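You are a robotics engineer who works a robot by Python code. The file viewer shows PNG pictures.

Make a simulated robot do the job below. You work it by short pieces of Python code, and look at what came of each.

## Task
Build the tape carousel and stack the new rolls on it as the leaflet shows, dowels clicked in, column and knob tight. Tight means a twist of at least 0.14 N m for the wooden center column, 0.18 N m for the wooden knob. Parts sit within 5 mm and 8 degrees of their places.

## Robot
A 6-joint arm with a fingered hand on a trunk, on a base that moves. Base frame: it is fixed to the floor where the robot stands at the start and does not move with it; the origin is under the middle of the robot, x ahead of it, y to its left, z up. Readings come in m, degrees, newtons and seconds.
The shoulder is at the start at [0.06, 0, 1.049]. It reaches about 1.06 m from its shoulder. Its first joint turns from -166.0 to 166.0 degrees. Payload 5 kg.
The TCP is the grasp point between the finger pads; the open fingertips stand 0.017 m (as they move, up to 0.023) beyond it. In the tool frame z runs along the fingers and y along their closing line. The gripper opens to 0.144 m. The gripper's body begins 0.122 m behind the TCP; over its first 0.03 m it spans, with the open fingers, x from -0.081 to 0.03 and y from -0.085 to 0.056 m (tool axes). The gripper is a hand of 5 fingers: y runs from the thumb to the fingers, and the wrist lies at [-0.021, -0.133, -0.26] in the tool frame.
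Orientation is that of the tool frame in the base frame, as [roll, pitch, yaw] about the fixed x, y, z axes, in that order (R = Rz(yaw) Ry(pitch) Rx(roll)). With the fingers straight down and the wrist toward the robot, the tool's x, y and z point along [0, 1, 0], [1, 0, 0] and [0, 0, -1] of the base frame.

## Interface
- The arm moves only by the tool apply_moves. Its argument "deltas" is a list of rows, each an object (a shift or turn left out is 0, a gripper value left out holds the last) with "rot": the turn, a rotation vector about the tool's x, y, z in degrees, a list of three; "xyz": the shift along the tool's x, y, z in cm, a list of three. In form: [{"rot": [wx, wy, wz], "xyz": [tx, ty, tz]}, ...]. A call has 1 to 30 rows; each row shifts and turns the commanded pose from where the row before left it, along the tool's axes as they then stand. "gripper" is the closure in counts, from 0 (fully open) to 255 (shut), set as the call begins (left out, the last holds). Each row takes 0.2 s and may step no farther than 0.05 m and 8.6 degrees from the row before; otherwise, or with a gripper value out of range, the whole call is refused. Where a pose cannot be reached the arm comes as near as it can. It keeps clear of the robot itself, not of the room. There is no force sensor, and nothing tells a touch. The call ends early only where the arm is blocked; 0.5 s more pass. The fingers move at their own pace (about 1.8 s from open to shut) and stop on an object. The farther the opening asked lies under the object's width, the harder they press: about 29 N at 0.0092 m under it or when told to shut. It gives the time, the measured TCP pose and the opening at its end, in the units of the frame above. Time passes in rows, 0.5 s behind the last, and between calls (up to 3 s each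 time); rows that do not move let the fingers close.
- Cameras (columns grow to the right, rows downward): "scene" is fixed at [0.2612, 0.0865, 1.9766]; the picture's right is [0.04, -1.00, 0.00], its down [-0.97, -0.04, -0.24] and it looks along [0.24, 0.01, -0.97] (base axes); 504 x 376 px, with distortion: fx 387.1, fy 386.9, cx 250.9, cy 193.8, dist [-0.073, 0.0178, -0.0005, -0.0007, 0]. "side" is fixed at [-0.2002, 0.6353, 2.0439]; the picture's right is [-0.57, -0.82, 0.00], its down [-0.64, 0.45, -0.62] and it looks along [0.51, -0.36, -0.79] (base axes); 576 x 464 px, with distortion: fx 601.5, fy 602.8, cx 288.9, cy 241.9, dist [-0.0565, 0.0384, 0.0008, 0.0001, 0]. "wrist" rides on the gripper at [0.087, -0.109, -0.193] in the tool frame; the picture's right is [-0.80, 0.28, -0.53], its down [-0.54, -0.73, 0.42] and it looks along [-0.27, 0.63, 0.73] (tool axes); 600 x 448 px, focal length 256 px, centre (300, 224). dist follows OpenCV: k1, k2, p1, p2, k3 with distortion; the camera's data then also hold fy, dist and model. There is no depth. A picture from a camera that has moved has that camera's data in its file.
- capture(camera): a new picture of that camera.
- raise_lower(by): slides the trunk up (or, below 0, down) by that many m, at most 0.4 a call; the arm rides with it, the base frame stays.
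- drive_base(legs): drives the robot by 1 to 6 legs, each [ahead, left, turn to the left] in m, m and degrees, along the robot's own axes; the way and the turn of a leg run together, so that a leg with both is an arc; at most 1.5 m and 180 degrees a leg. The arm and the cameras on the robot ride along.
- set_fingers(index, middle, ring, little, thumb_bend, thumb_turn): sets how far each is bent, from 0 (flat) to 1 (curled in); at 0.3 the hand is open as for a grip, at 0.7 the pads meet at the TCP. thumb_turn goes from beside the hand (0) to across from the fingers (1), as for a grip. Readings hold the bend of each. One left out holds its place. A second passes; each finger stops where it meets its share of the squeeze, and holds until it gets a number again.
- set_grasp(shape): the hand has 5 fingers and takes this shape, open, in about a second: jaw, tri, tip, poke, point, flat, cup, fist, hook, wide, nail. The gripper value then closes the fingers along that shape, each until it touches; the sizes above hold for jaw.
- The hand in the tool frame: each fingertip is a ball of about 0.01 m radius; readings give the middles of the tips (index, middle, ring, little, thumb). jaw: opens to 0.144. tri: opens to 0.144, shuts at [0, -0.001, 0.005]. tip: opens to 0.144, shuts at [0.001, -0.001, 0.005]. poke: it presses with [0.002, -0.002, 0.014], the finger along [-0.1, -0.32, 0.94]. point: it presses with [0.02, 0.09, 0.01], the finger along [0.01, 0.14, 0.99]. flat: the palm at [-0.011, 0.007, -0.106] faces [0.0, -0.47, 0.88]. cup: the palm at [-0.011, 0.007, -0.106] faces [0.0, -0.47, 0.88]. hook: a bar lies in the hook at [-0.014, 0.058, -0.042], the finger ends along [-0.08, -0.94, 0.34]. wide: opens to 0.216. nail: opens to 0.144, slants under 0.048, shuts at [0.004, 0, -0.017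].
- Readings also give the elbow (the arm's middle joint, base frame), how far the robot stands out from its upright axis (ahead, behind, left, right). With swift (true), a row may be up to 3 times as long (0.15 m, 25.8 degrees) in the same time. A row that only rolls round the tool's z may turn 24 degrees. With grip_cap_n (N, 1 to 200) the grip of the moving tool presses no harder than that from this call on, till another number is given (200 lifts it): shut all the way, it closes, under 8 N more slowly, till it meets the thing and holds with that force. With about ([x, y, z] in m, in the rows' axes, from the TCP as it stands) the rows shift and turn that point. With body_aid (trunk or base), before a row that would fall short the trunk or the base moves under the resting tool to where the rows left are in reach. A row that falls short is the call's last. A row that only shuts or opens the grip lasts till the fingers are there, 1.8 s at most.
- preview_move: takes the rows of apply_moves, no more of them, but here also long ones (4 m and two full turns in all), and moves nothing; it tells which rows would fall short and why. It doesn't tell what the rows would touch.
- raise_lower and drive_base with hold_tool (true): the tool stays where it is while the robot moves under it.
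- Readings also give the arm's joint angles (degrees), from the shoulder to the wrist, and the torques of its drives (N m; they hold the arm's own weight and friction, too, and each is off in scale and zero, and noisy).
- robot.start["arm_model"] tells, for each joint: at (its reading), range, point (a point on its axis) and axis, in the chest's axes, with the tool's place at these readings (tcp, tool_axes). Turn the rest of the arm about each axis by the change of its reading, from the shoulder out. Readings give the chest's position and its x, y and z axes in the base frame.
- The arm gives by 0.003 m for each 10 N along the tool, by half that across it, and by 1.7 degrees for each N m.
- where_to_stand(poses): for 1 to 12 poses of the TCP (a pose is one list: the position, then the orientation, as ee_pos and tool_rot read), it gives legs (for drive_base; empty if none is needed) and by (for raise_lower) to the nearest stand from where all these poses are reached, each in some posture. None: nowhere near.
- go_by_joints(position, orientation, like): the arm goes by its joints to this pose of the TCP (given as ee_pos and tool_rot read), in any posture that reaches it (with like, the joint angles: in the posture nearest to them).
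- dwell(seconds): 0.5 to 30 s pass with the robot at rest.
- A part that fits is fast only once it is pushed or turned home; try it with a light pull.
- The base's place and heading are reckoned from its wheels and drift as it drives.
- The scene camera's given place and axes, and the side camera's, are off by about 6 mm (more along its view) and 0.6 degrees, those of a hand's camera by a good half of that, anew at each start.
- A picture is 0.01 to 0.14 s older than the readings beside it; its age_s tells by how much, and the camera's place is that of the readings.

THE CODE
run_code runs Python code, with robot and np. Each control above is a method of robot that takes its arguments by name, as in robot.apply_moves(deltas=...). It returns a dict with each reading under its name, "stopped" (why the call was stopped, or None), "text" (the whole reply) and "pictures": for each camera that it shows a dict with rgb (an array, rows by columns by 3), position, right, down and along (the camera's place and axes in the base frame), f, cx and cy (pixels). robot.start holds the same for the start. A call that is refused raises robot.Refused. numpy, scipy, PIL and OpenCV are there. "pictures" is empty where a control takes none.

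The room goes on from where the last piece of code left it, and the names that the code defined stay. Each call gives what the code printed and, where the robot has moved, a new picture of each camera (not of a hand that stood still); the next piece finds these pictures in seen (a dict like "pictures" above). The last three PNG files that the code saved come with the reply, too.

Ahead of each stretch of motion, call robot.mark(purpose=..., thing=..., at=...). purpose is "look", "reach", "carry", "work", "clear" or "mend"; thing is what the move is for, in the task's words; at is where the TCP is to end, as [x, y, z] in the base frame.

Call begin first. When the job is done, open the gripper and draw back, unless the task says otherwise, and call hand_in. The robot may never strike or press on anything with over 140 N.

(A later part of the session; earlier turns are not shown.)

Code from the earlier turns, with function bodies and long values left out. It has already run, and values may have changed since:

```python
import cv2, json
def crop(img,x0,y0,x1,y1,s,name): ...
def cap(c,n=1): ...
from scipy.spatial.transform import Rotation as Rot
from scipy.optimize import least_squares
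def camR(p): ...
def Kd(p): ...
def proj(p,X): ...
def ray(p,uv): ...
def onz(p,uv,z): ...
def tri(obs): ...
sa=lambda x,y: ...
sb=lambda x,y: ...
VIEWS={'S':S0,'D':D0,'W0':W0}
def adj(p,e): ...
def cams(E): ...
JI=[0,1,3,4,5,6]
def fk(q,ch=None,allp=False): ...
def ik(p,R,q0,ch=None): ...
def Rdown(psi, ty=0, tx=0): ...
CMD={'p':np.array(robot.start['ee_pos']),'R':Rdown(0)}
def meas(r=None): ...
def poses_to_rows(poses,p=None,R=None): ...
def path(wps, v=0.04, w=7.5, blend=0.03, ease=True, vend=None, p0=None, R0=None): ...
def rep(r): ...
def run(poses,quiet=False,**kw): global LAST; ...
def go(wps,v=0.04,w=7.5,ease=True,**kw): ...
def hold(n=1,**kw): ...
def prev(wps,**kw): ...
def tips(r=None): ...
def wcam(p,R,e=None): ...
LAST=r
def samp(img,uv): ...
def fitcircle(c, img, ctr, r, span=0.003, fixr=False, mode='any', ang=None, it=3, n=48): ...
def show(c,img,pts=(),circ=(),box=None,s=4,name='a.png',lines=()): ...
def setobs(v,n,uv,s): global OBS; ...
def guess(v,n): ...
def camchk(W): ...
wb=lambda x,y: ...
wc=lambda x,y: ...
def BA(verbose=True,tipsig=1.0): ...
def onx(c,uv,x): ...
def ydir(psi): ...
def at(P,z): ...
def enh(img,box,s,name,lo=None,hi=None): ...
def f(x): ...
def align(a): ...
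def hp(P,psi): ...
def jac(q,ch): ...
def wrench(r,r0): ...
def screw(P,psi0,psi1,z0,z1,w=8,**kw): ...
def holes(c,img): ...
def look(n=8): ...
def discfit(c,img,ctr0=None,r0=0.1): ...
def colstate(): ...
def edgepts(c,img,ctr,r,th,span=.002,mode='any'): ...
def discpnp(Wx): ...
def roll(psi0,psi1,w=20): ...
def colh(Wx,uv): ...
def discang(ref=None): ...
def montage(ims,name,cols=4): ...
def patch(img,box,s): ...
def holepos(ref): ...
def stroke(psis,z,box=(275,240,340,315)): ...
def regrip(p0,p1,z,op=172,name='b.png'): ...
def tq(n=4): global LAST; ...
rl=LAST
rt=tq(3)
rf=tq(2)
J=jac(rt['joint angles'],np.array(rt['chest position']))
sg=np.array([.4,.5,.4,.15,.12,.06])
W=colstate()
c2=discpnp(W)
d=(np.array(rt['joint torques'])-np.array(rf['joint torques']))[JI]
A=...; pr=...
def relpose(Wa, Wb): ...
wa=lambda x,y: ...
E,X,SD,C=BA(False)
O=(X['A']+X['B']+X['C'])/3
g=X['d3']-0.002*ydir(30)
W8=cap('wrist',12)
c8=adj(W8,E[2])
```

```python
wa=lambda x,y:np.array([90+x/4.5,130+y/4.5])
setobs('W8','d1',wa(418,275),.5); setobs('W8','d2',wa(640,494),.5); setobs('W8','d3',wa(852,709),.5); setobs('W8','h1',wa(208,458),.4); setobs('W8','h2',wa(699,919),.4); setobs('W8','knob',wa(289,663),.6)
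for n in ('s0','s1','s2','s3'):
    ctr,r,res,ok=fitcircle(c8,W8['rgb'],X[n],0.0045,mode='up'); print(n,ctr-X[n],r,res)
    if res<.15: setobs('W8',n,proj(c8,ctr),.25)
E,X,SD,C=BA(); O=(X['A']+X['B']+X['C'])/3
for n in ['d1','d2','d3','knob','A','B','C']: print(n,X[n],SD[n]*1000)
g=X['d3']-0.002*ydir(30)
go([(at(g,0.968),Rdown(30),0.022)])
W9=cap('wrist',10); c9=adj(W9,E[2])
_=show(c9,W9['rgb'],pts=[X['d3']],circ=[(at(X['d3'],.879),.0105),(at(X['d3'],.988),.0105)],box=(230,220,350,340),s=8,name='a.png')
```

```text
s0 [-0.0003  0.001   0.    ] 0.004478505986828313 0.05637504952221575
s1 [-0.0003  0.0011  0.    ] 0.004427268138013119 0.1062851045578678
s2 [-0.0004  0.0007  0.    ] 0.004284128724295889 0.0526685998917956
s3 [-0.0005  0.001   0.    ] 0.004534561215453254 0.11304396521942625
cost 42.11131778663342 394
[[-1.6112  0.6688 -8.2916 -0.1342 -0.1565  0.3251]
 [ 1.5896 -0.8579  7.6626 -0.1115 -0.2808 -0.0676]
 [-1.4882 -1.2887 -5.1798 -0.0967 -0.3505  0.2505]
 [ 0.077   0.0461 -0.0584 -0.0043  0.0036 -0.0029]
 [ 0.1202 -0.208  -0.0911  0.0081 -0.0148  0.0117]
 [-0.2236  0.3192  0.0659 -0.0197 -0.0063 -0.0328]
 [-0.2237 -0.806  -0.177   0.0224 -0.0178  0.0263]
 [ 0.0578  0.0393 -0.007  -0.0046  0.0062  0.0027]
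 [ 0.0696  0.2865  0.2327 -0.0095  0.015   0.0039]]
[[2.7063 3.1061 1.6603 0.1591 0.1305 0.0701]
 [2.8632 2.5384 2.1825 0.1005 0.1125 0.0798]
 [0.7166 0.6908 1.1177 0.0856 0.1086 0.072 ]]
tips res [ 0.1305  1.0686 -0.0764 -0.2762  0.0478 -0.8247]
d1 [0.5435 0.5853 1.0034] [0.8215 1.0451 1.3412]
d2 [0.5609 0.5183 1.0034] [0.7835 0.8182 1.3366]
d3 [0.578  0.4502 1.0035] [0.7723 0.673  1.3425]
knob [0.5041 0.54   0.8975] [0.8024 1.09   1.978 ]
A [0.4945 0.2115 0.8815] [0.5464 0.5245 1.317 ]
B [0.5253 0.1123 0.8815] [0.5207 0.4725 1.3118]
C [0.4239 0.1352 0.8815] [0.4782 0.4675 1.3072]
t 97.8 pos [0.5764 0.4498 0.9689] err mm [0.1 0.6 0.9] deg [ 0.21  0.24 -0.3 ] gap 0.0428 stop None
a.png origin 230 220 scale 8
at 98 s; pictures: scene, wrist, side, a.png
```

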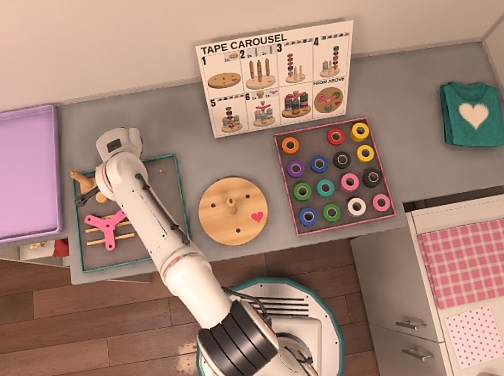

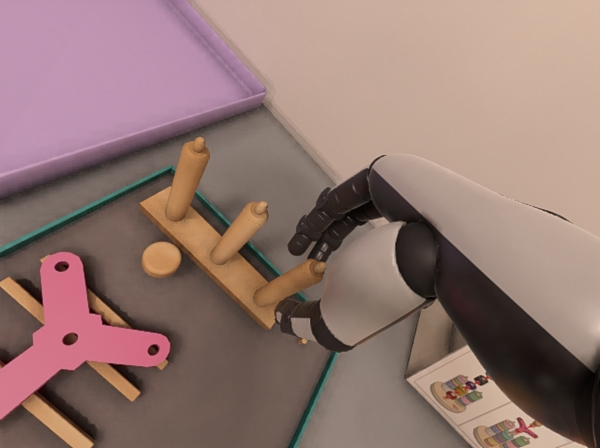

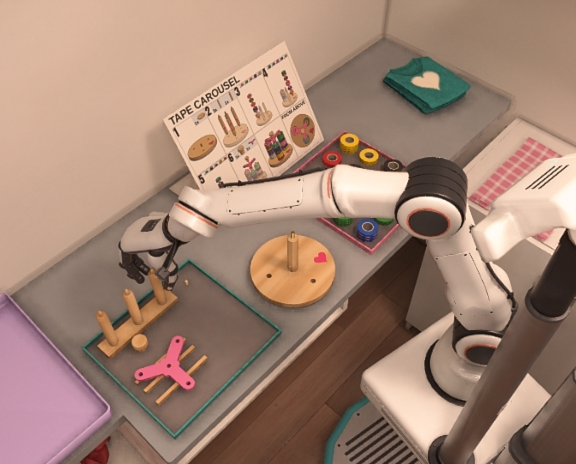

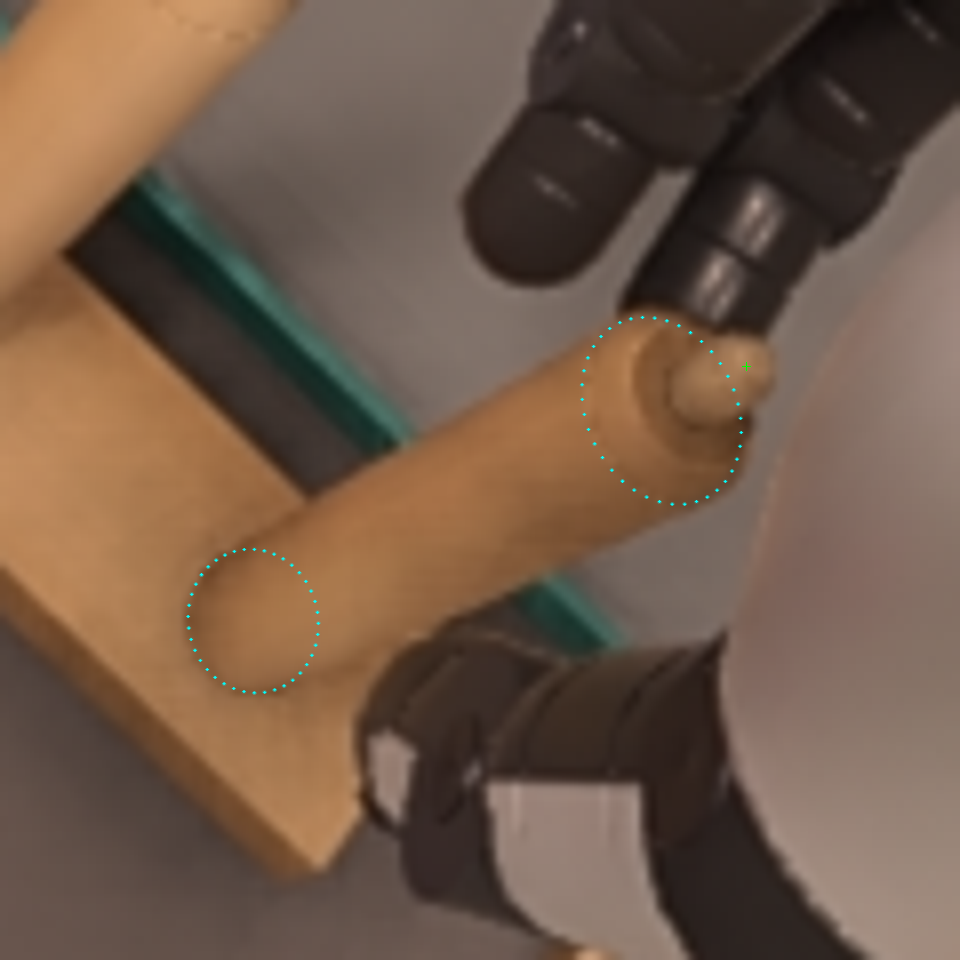

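```python
hold(1,gripper=255); tips()
Wg=cap('wrist',8)
robot.mark(purpose='carry',thing='dowel',at=at(X['A'],0.971).tolist())
go([(at(CMD['p'],1.003),None,0.015)]); 
W=cap('wrist',8)
montage([patch(Wg['rgb'],(200,200,360,360),4),patch(W['rgb'],(200,200,360,360),4)],'a.png',2)
```

```text
t 99.9 pos [0.5764 0.4499 0.969 ] err mm [0.1 0.7 1. ] deg [ 0.21  0.24 -0.3 ] gap 0.0126 stop None
tips
[[ 12.2  15.1   5. ]
 [-12.2  17.6   4.9]
 [-35.4  -8.8 -86.8]
 [-51.7  -9.6 -95.9]
 [  0.2 -14.7   3.7]]
bend
[0.67, 0.66, 0.99, 1.0, 0.67, 1.0]
q
[-41.4, 20.4, 0.0, 94.4, -22.5, 34.2, 12.8]
tq
[-0.43, -26.79, 0.35, -17.3, -0.5, -2.1, -0.1]
chest
[0.0024, 0.0021, 1.0482]
t 101.2 pos [0.5762 0.4519 1.0031] err mm [-0.1  2.7  0.1] deg [ 0.17  0.1  -0.3 ] gap 0.0121 stop None
at 101 s; pictures: scene, wrist, side, a.png
```

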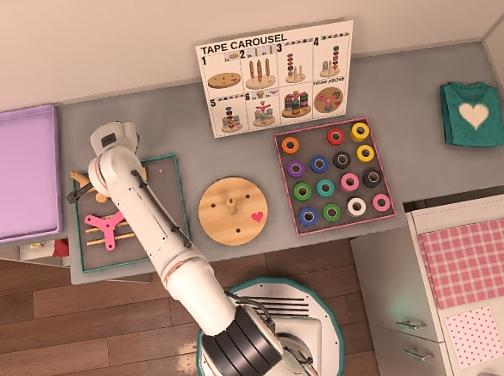

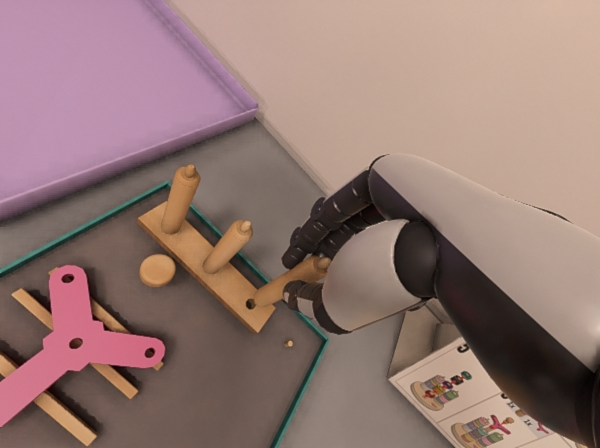

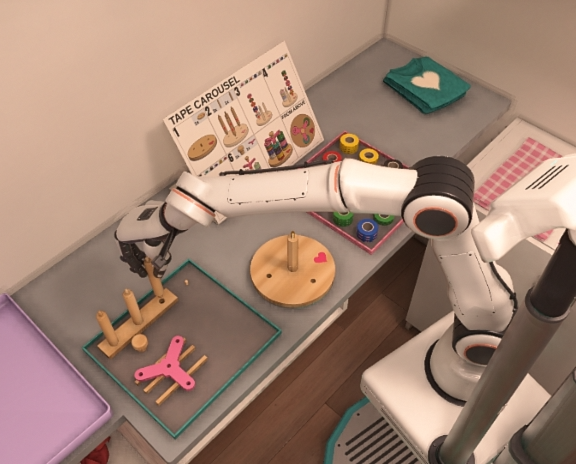

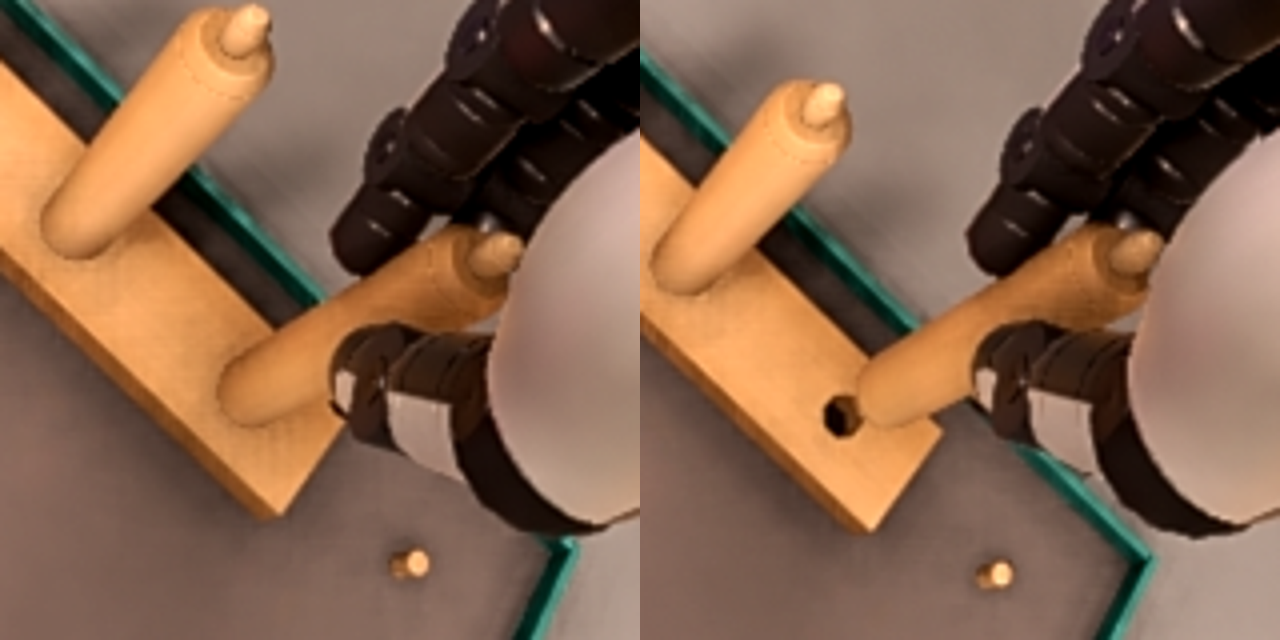

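```python
Wl=W
g=X['A']-0.002*ydir(30)
go([(at(g+[.01,.03,0],1.003),Rdown(30)),(at(g,0.997),Rdown(30),0.02)]); tips()
W=cap('wrist',12); cw=adj(W,E[2]); D=cap('side',6); cd=adj(D,E[1]); S=cap('scene',4); cs=adj(S,E[0]); holes(cw,W['rgb'])
_=show(cw,W['rgb'],pts=[X['A'],at(X['A'],1.0325)],circ=[(at(X['A'],.907),.0105),(at(X['A'],1.017),.0105)],box=(230,235,345,335),s=9,name='a.png')
_=show(cd,D['rgb'],pts=[X['A'],at(X['A'],1.0325)],circ=[(at(X['A'],.907),.0105),(at(X['A'],1.017),.0105)],box=(240,220,310,290),s=14,name='b.png')
```

```text
t 103.5 pos [0.4915 0.2109 0.9979] err mm [-1.3  0.4  0.9] deg [ 0.05 -0.09 -0.3 ] gap 0.0122 stop None
tips
[[  12.6   14.3    4.7]
 [ -12.2   17.6    4.9]
 [ -34.7   -5.7  -92.7]
 [ -51.9   -7.  -100.8]
 [   0.   -13.6    4. ]]
bend
[0.68, 0.66, 1.0, 1.0, 0.68, 1.0]
q
[-21.1, -12.3, 0.0, 128.2, 3.1, 32.2, -25.1]
tq
[-0.85, -13.41, -0.06, -16.92, 0.3, -2.0, -0.07]
chest
[0.0019, 0.0013, 1.0482]
  A [-0.  -0.3] r 6.1 res 0.15 ang -0.1;  B [-2.1 -3. ] r 3.8 res 0.35 ang -3.4;  C [-0.3 -0.4] r 6.1 res 0.07 ang 0.3;
a.png origin 230 235 scale 9
b.png origin 240 220 scale 14
at 103 s; pictures: scene, wrist, side, a.png, b.png
```

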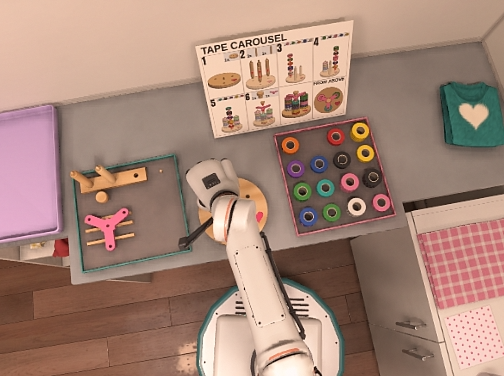

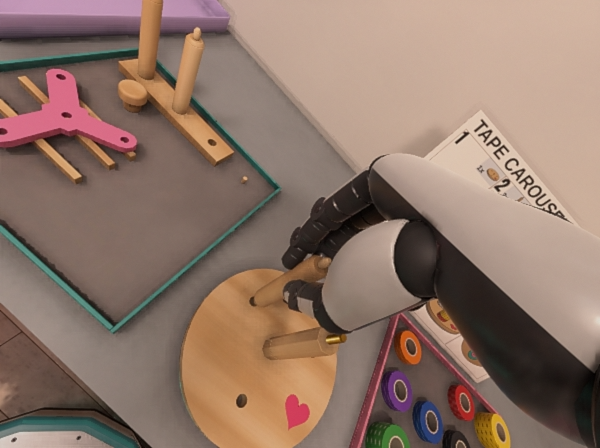

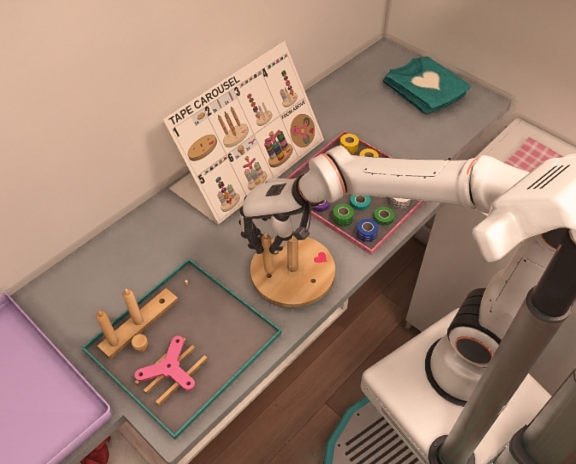

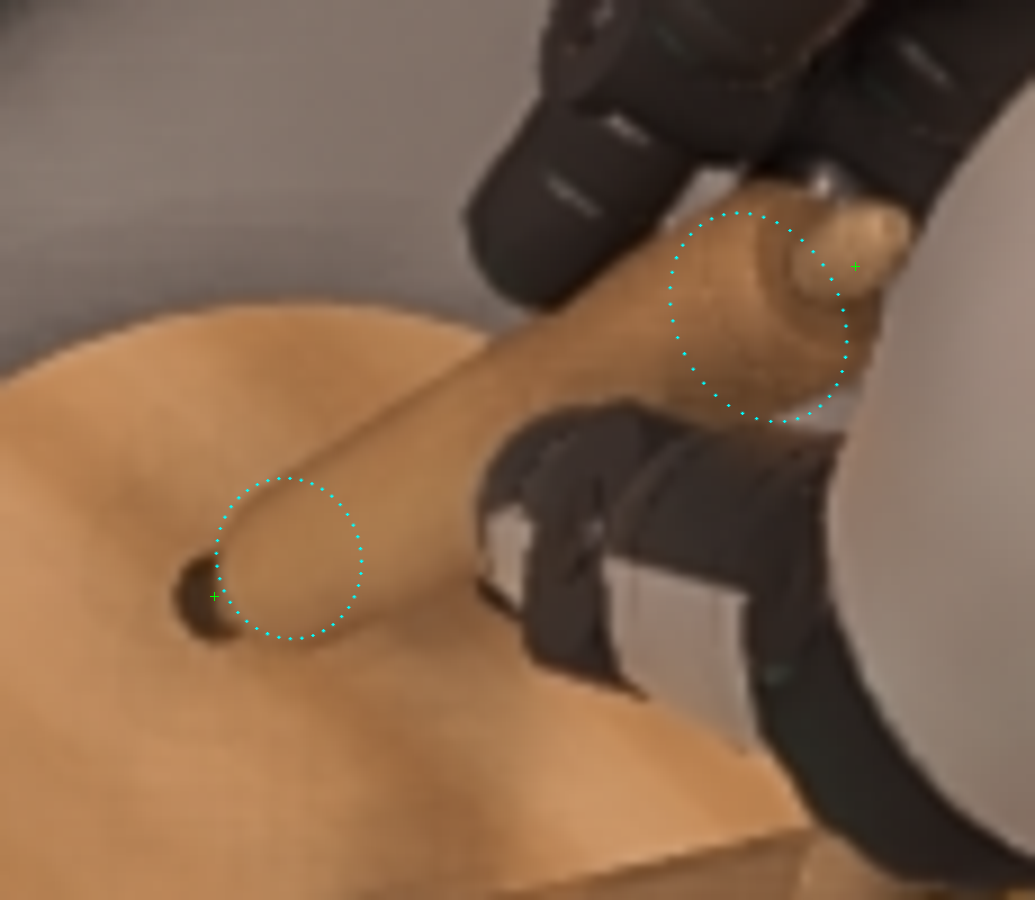

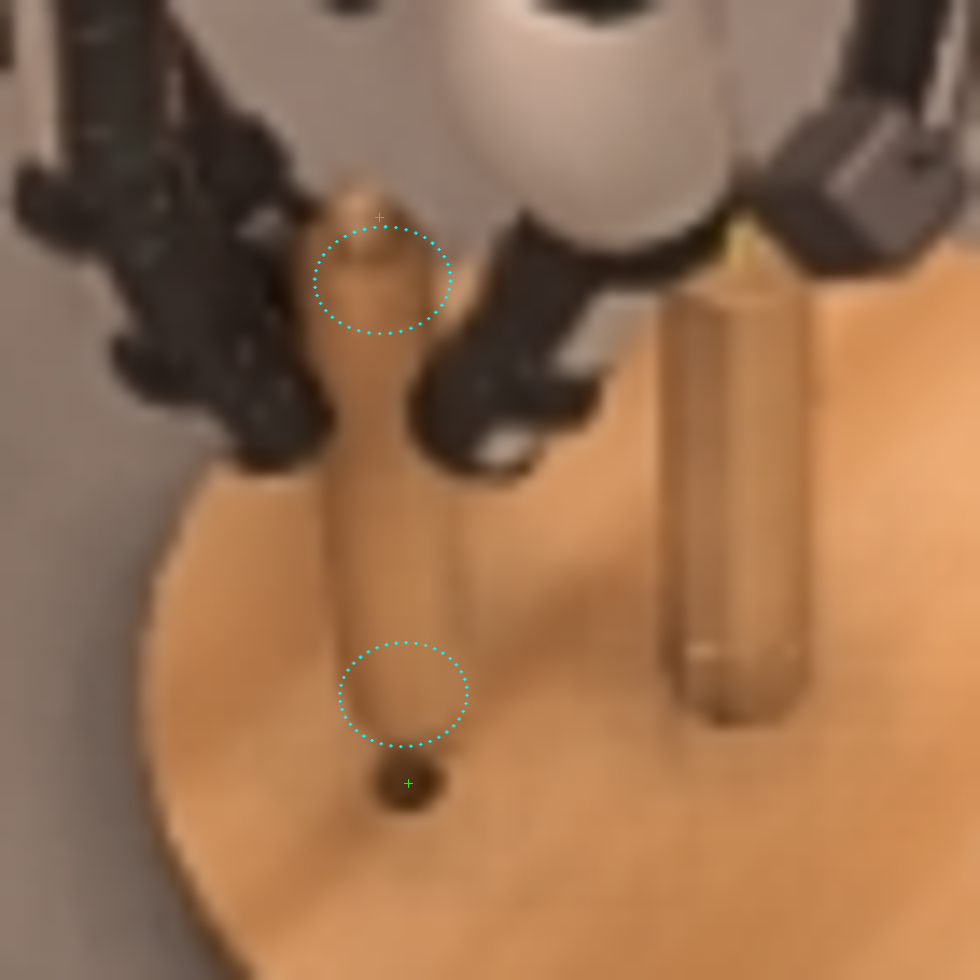

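```python
def toolcam(): return wcam(np.zeros(3),np.eye(3),E[2])
def dowel_in_hand(img,tipuv,zs=0.090):
    c=toolcam(); t=onz(c,np.array(tipuv),zs-.125)
    a=np.arange(-70,71,5.)+(-51); b,r,res,ok=fitcircle(c,img,[0,0.001,zs],.0103,span=.003,fixr=True,ang=np.arange(-135,35,5.))
    print('tip',t*1000,'foot',b*1000,res,ok); return t,b
t,b=dowel_in_hand(Wl['rgb'],(230+885/9,235+230/9)); t,b2=dowel_in_hand(W['rgb'],(230+885/9,235+230/9))
print('side tip',tri([(cw,np.array((230+885/9,235+230/9))),(cd,np.array((240+357/14,220+200/14)))]),X['A'])
c=toolcam(); print('hole in tool',onz(c,proj(cw,fitcircle(cw,W['rgb'],X['A'],.006,mode='up',fixr=True)[0]),.9975-.8815)*1000)
_=show(c,Wl['rgb'],pts=[t],circ=[(b,.0103),(t+(b-t)*.12,.0103)],box=(230,235,345,335),s=9,name='a.png')
```

```text
tip [ -3.5253   8.3953 -35.    ] foot [-0.985   1.5463 90.    ] 0.32060363901947625 1.0
tip [ -3.5253   8.3953 -35.    ] foot [-1.5281 -0.0109 90.    ] 0.36660195448383165 1.0
side tip (array([0.4988, 0.2127, 1.0337]), [array([-0.4,  0. ]), array([ 0. , -0.1])]) [0.4945 0.2115 0.8815]
hole in tool [ -1.5718   2.2927 116.    ]
a.png origin 230 235 scale 9
at 103 s; pictures: a.png
```

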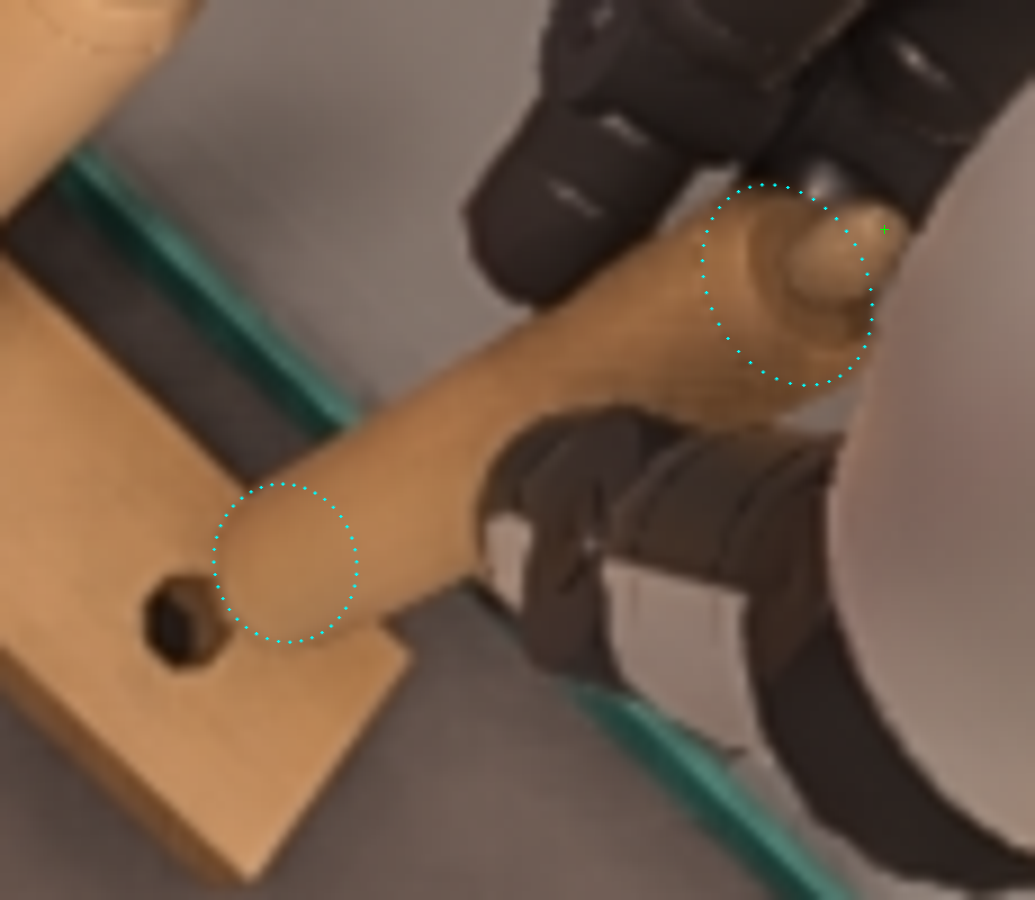

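```python
HELD={'b':np.array([-0.0013,0.0006,0.090]),'Rc':align(np.array([1.2,-6,126.]))}
off=Rdown(30)@np.array([-0.001,0.0002,0])
go([hp(at(X['A']+off,.8815+.016),30)+(0.006,)]); tips()
def hole_vs_foot(n,zt=None):
    W=cap('wrist',12); cw=adj(W,E[2]); c=toolcam()
    h,r,res,ok=fitcircle(cw,W['rgb'],X[n],.006,mode='up',fixr=True); print('hole by cam',(h-X[n])*1000,res)
    D=cap('side',6); cd=adj(D,E[1]); b=CMD['p']+CMD['R']@HELD['b']
    _=show(cw,W['rgb'],pts=[X[n]],circ=[(at(X[n],b[2]),.0103),(at(X[n],b[2]+.11),.0103),(X[n],.006)],box=(230,235,345,335),s=9,name='a.png')
    u=proj(cd,X[n]); _=show(cd,D['rgb'],pts=[X[n]],circ=[(at(X[n],b[2]),.0103),(at(X[n],b[2]+.11),.0103)],box=(u[0]-30,u[1]-55,u[0]+30,u[1]+15),s=14,name='b.png')
    return W,cw
W,cw=hole_vs_foot('A'); holes(cw,W['rgb'])
```

```text
t 104.7 pos [0.4892 0.2114 0.9889] err mm [-0.7  1.2  1.5] deg [ 0.2   0.14 -0.19] gap 0.0119 stop None
tips
[[  12.6   14.3    4.7]
 [ -12.2   17.6    4.9]
 [ -34.7   -5.7  -92.7]
 [ -51.9   -7.  -100.8]
 [   0.   -13.6    4. ]]
bend
[0.68, 0.66, 1.0, 1.0, 0.68, 1.0]
q
[-21.1, -13.6, 0.0, 131.7, 7.0, 26.7, -26.3]
tq
[-0.21, -12.76, 0.58, -16.91, 0.24, -1.97, -0.05]
chest
[0.0019, 0.0013, 1.0482]
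hole by cam [-1.0528  0.2755  0.    ] 0.2924073199112448
a.png origin 230 235 scale 9
b.png origin 239 220 scale 14
  A [-0.6  0.1] r 6.4 res 0.27 ang 0.6;  B [-1.7 -1.3] r 5.1 res 0.35 ang -2.0;  C [-1.2  0.1] r 6.1 res 0.07 ang -0.4;
at 105 s; pictures: scene, wrist, side, a.png, b.png
```

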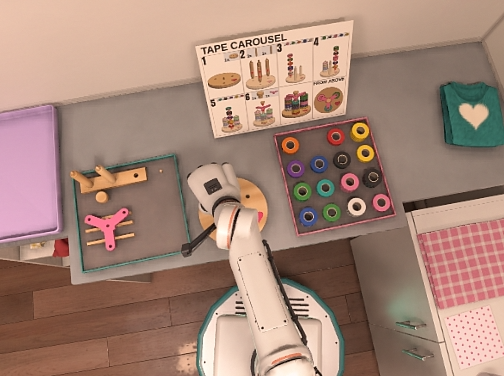

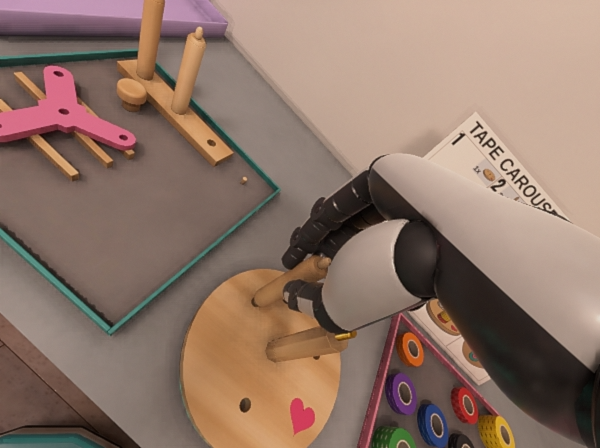

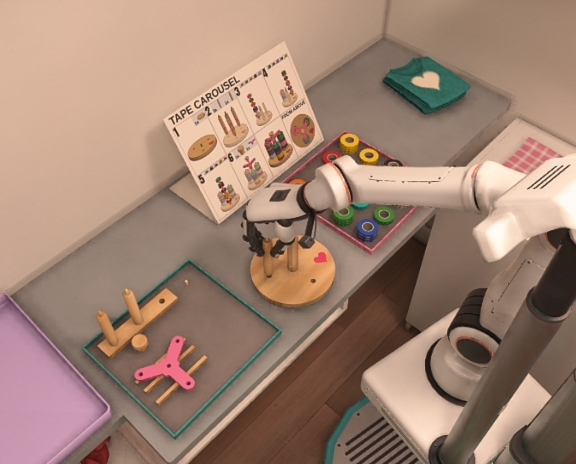

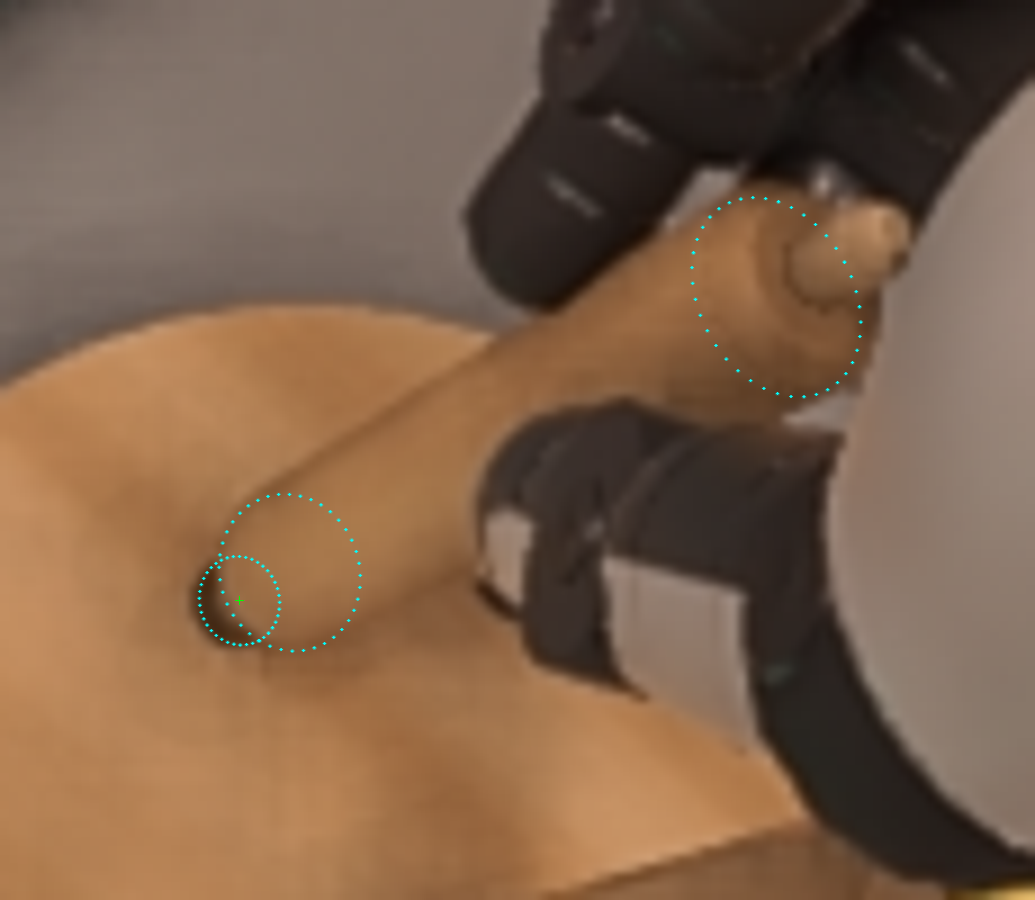

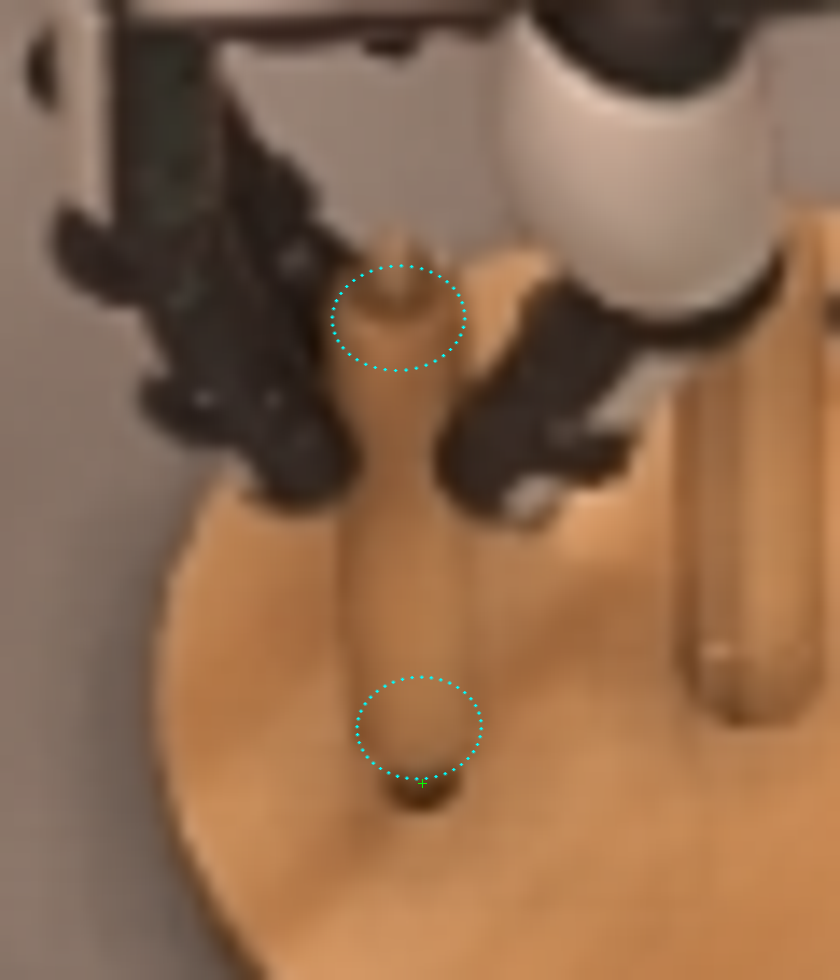

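```python
r0=LAST; r0t=np.array(r0['joint torques'])
go([hp(at(X['A']+off,.8815+.004),30)+(0.004,)]); wrench(LAST,r0); tips()
W,cw=hole_vs_foot('A')
```

```text
t 106.1 pos [0.4882 0.2105 0.977 ] err mm [-1.7  0.3  1.6] deg [ 0.2   0.14 -0.19] gap 0.012 stop None
dtau [ 0.39  2.37  1.82 -0.09  0.33 -0.07] hand exerts [ 1.11 -0.14 -4.42  0.07  0.14  0.08]
tips
[[  12.6   14.3    4.7]
 [ -12.2   17.6    4.9]
 [ -34.7   -5.7  -92.7]
 [ -51.9   -7.  -100.8]
 [   0.   -13.6    4. ]]
bend
[0.68, 0.66, 1.0, 1.0, 0.68, 1.0]
q
[-21.0, -12.8, 0.0, 132.7, 8.6, 24.7, -27.1]
tq
[0.18, -10.39, 0.49, -15.09, 0.15, -1.64, -0.12]
chest
[-0.0013, 0.0008, 1.0493]
hole by cam [-3.1173  0.7171  0.    ] 0.272774184788732
a.png origin 230 235 scale 9
b.png origin 239 220 scale 14
at 106 s; pictures: scene, wrist, side, a.png, b.png
```

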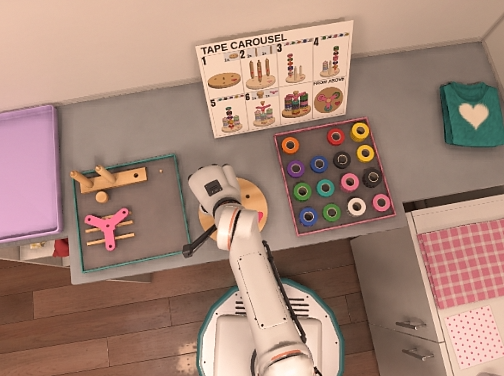

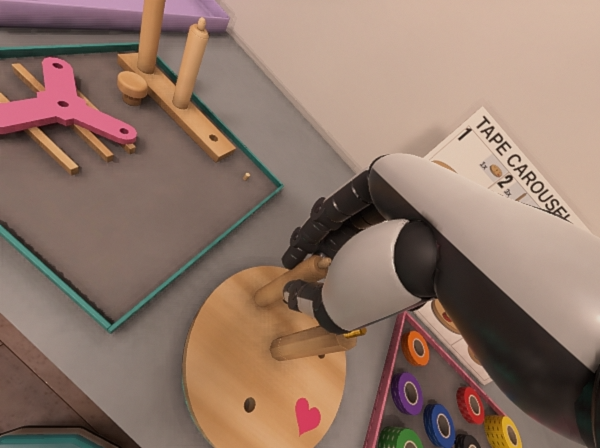

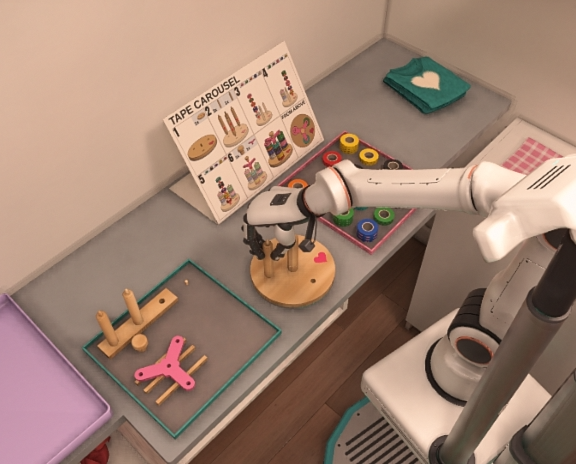

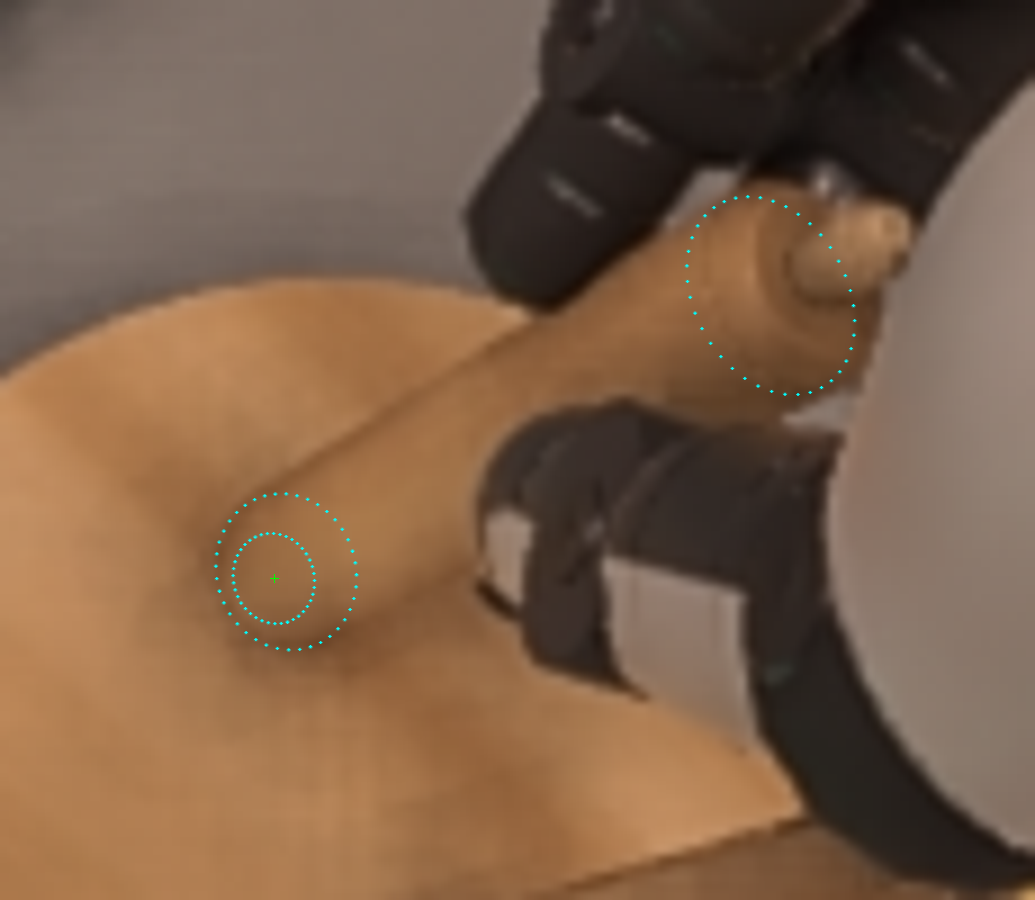

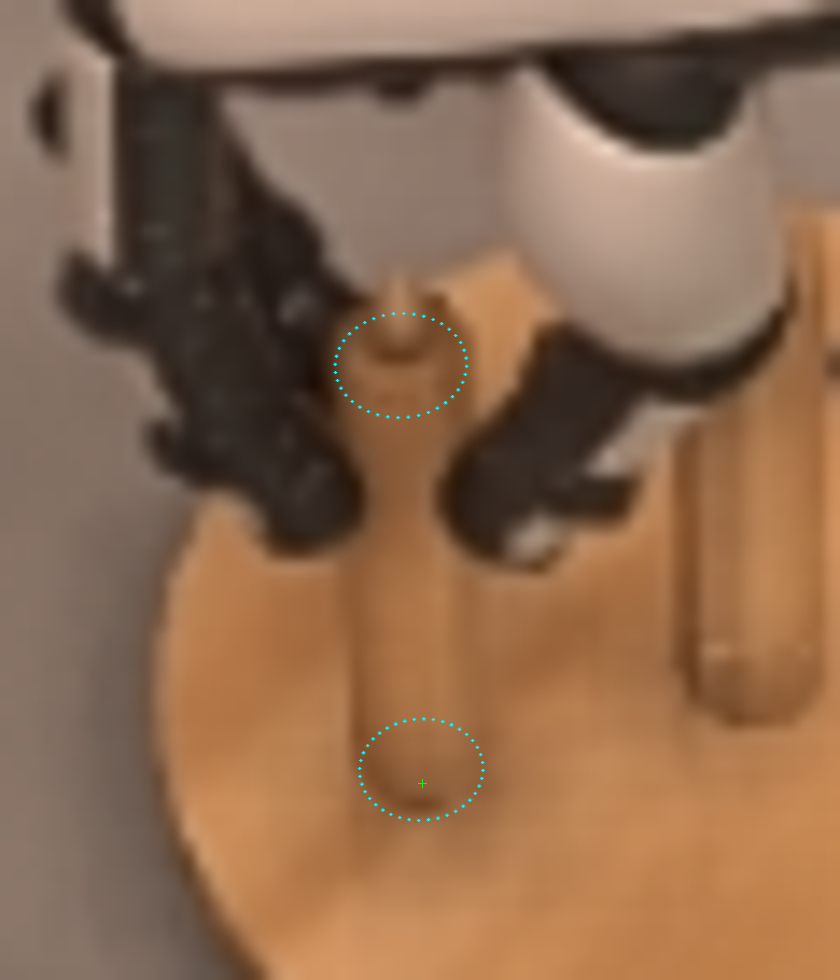

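```python
robot.mark(purpose='work',thing='dowel',at=at(X['A'],0.968).tolist())
go([hp(at(X['A']+off,.8815-.003),30)+(0.003,)]); wrench(LAST,r0); tips()
W,cw=hole_vs_foot('A')
```

```text
t 107.5 pos [0.4896 0.2104 0.9741] err mm [-0.3  0.2  5.7] deg [ 0.25  0.06 -0.19] gap 0.0124 stop None
dtau [ 0.24  3.5   5.07 -0.29  0.57 -0.17] hand exerts [-0.16 -0.55 -9.33  0.17 -0.36 -0.01]
tips
[[  12.6   14.3    4.7]
 [ -12.2   17.6    4.9]
 [ -34.7   -5.7  -92.7]
 [ -51.9   -7.  -100.8]
 [   0.   -13.6    4. ]]
bend
[0.68, 0.66, 1.0, 1.0, 0.68, 1.0]
q
[-21.0, -12.5, 0.0, 133.0, 9.6, 23.9, -27.7]
tq
[0.03, -9.26, 0.3, -11.84, -0.05, -1.4, -0.22]
chest
[-0.0015, 0.0007, 1.0494]
hole by cam [-3.2081 -0.6766  0.    ] 0.680972761709391
a.png origin 230 235 scale 9
b.png origin 239 220 scale 14
at 108 s; pictures: scene, wrist, side, a.png, b.png
```

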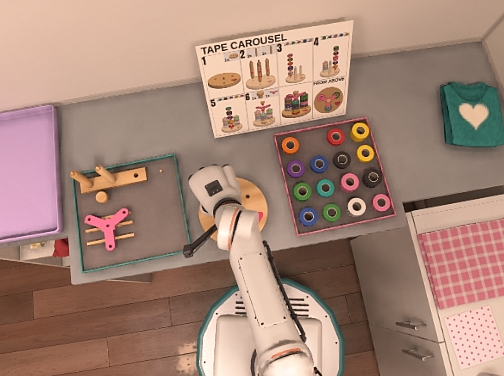

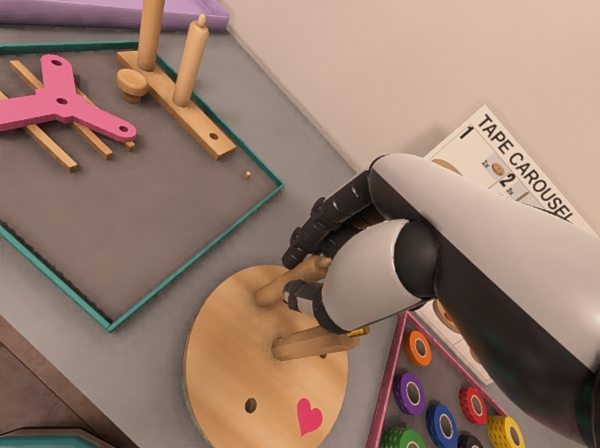

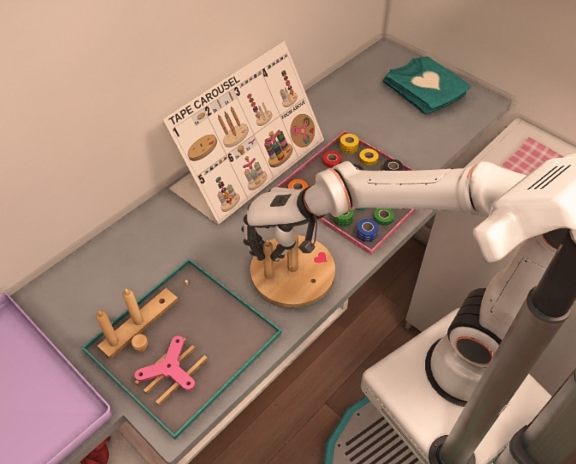

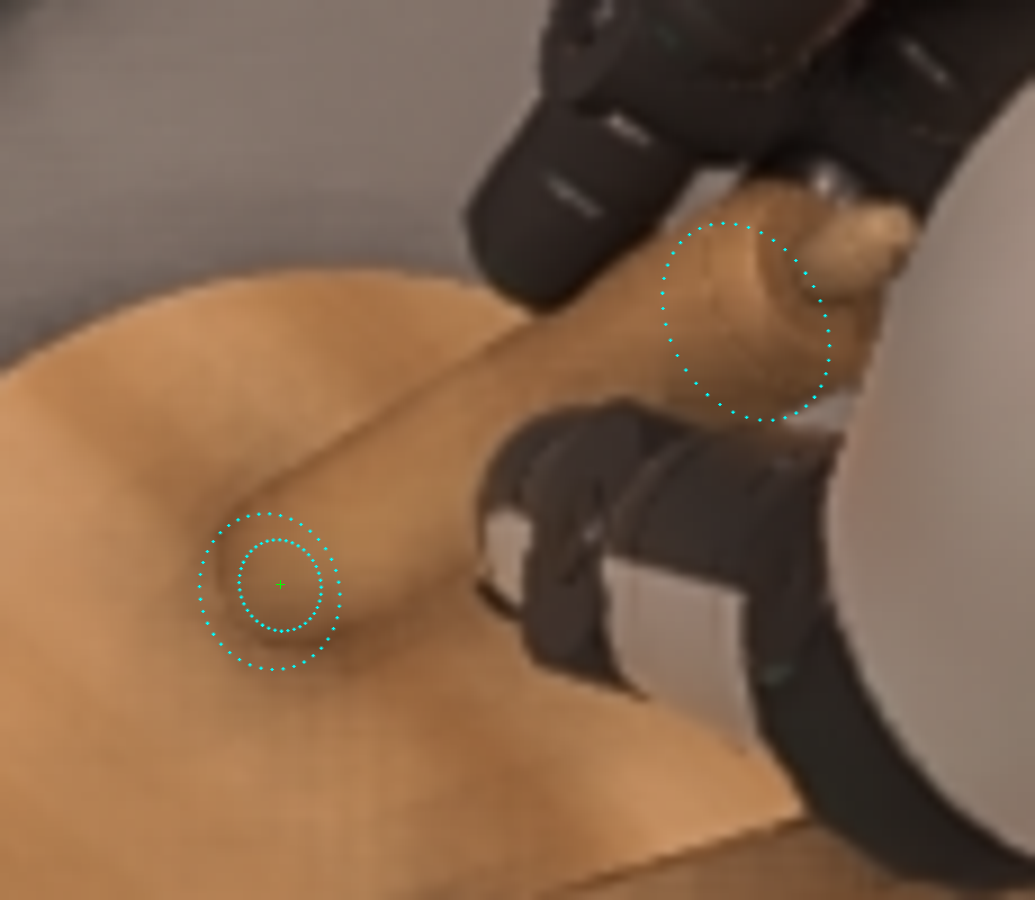

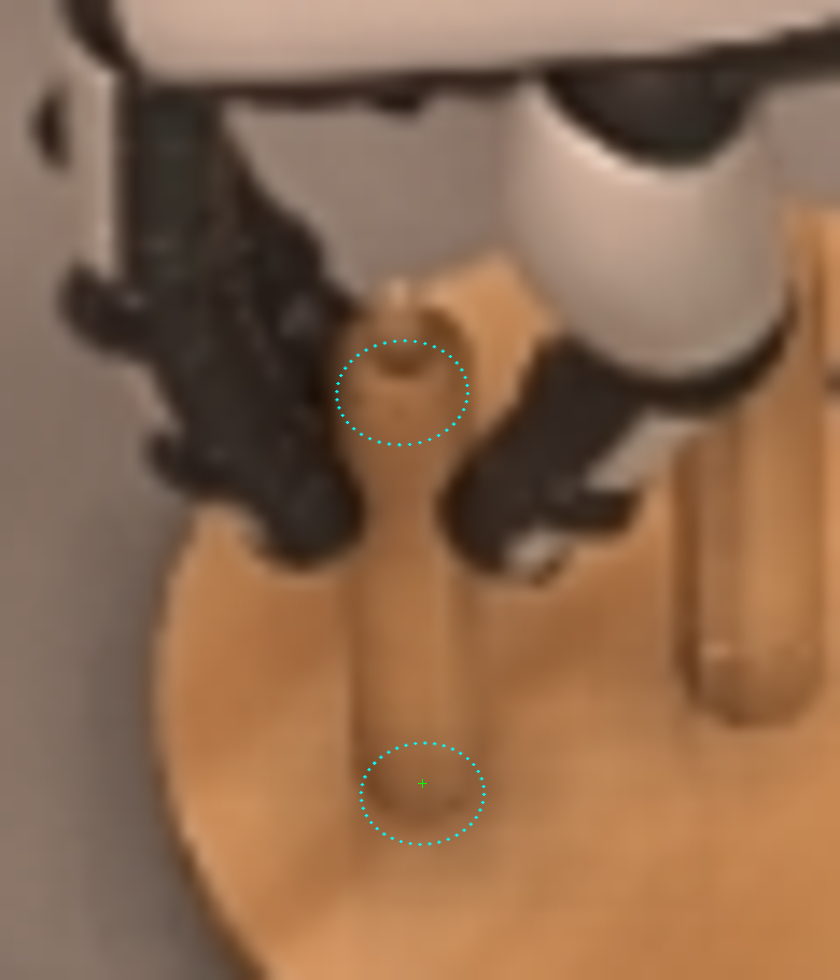

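```python
go([hp(at(X['A']+off,.8815-.010),30)+(0.003,)]); wrench(LAST,r0); tips()
W,cw=hole_vs_foot('A')
```

```text
t 108.6 pos [0.4888 0.2111 0.9694] err mm [-1.1  0.9  8. ] deg [ 0.3  -0.03 -0.29] gap 0.0126 stop None
dtau [ 0.8   5.91  5.63 -0.42  0.68 -0.27] hand exerts [  2.38  -0.47 -12.76   0.14  -0.02   0.14]
tips
[[  12.6   14.3    4.7]
 [ -11.8   18.4    3.8]
 [ -34.7   -5.7  -92.7]
 [ -51.9   -7.  -100.8]
 [   0.4  -14.     4. ]]
bend
[0.68, 0.66, 1.0, 1.0, 0.67, 1.0]
q
[-21.0, -12.0, 0.0, 133.4, 10.5, 22.8, -28.0]
tq
[0.59, -6.85, 0.72, -11.28, -0.18, -1.29, -0.32]
chest
[-0.0018, 0.0007, 1.0494]
hole by cam [-2.0333 -4.3991  0.    ] 0.5851244124383606
a.png origin 230 235 scale 9
b.png origin 239 220 scale 14
at 109 s; pictures: scene, wrist, side, a.png, b.png
```

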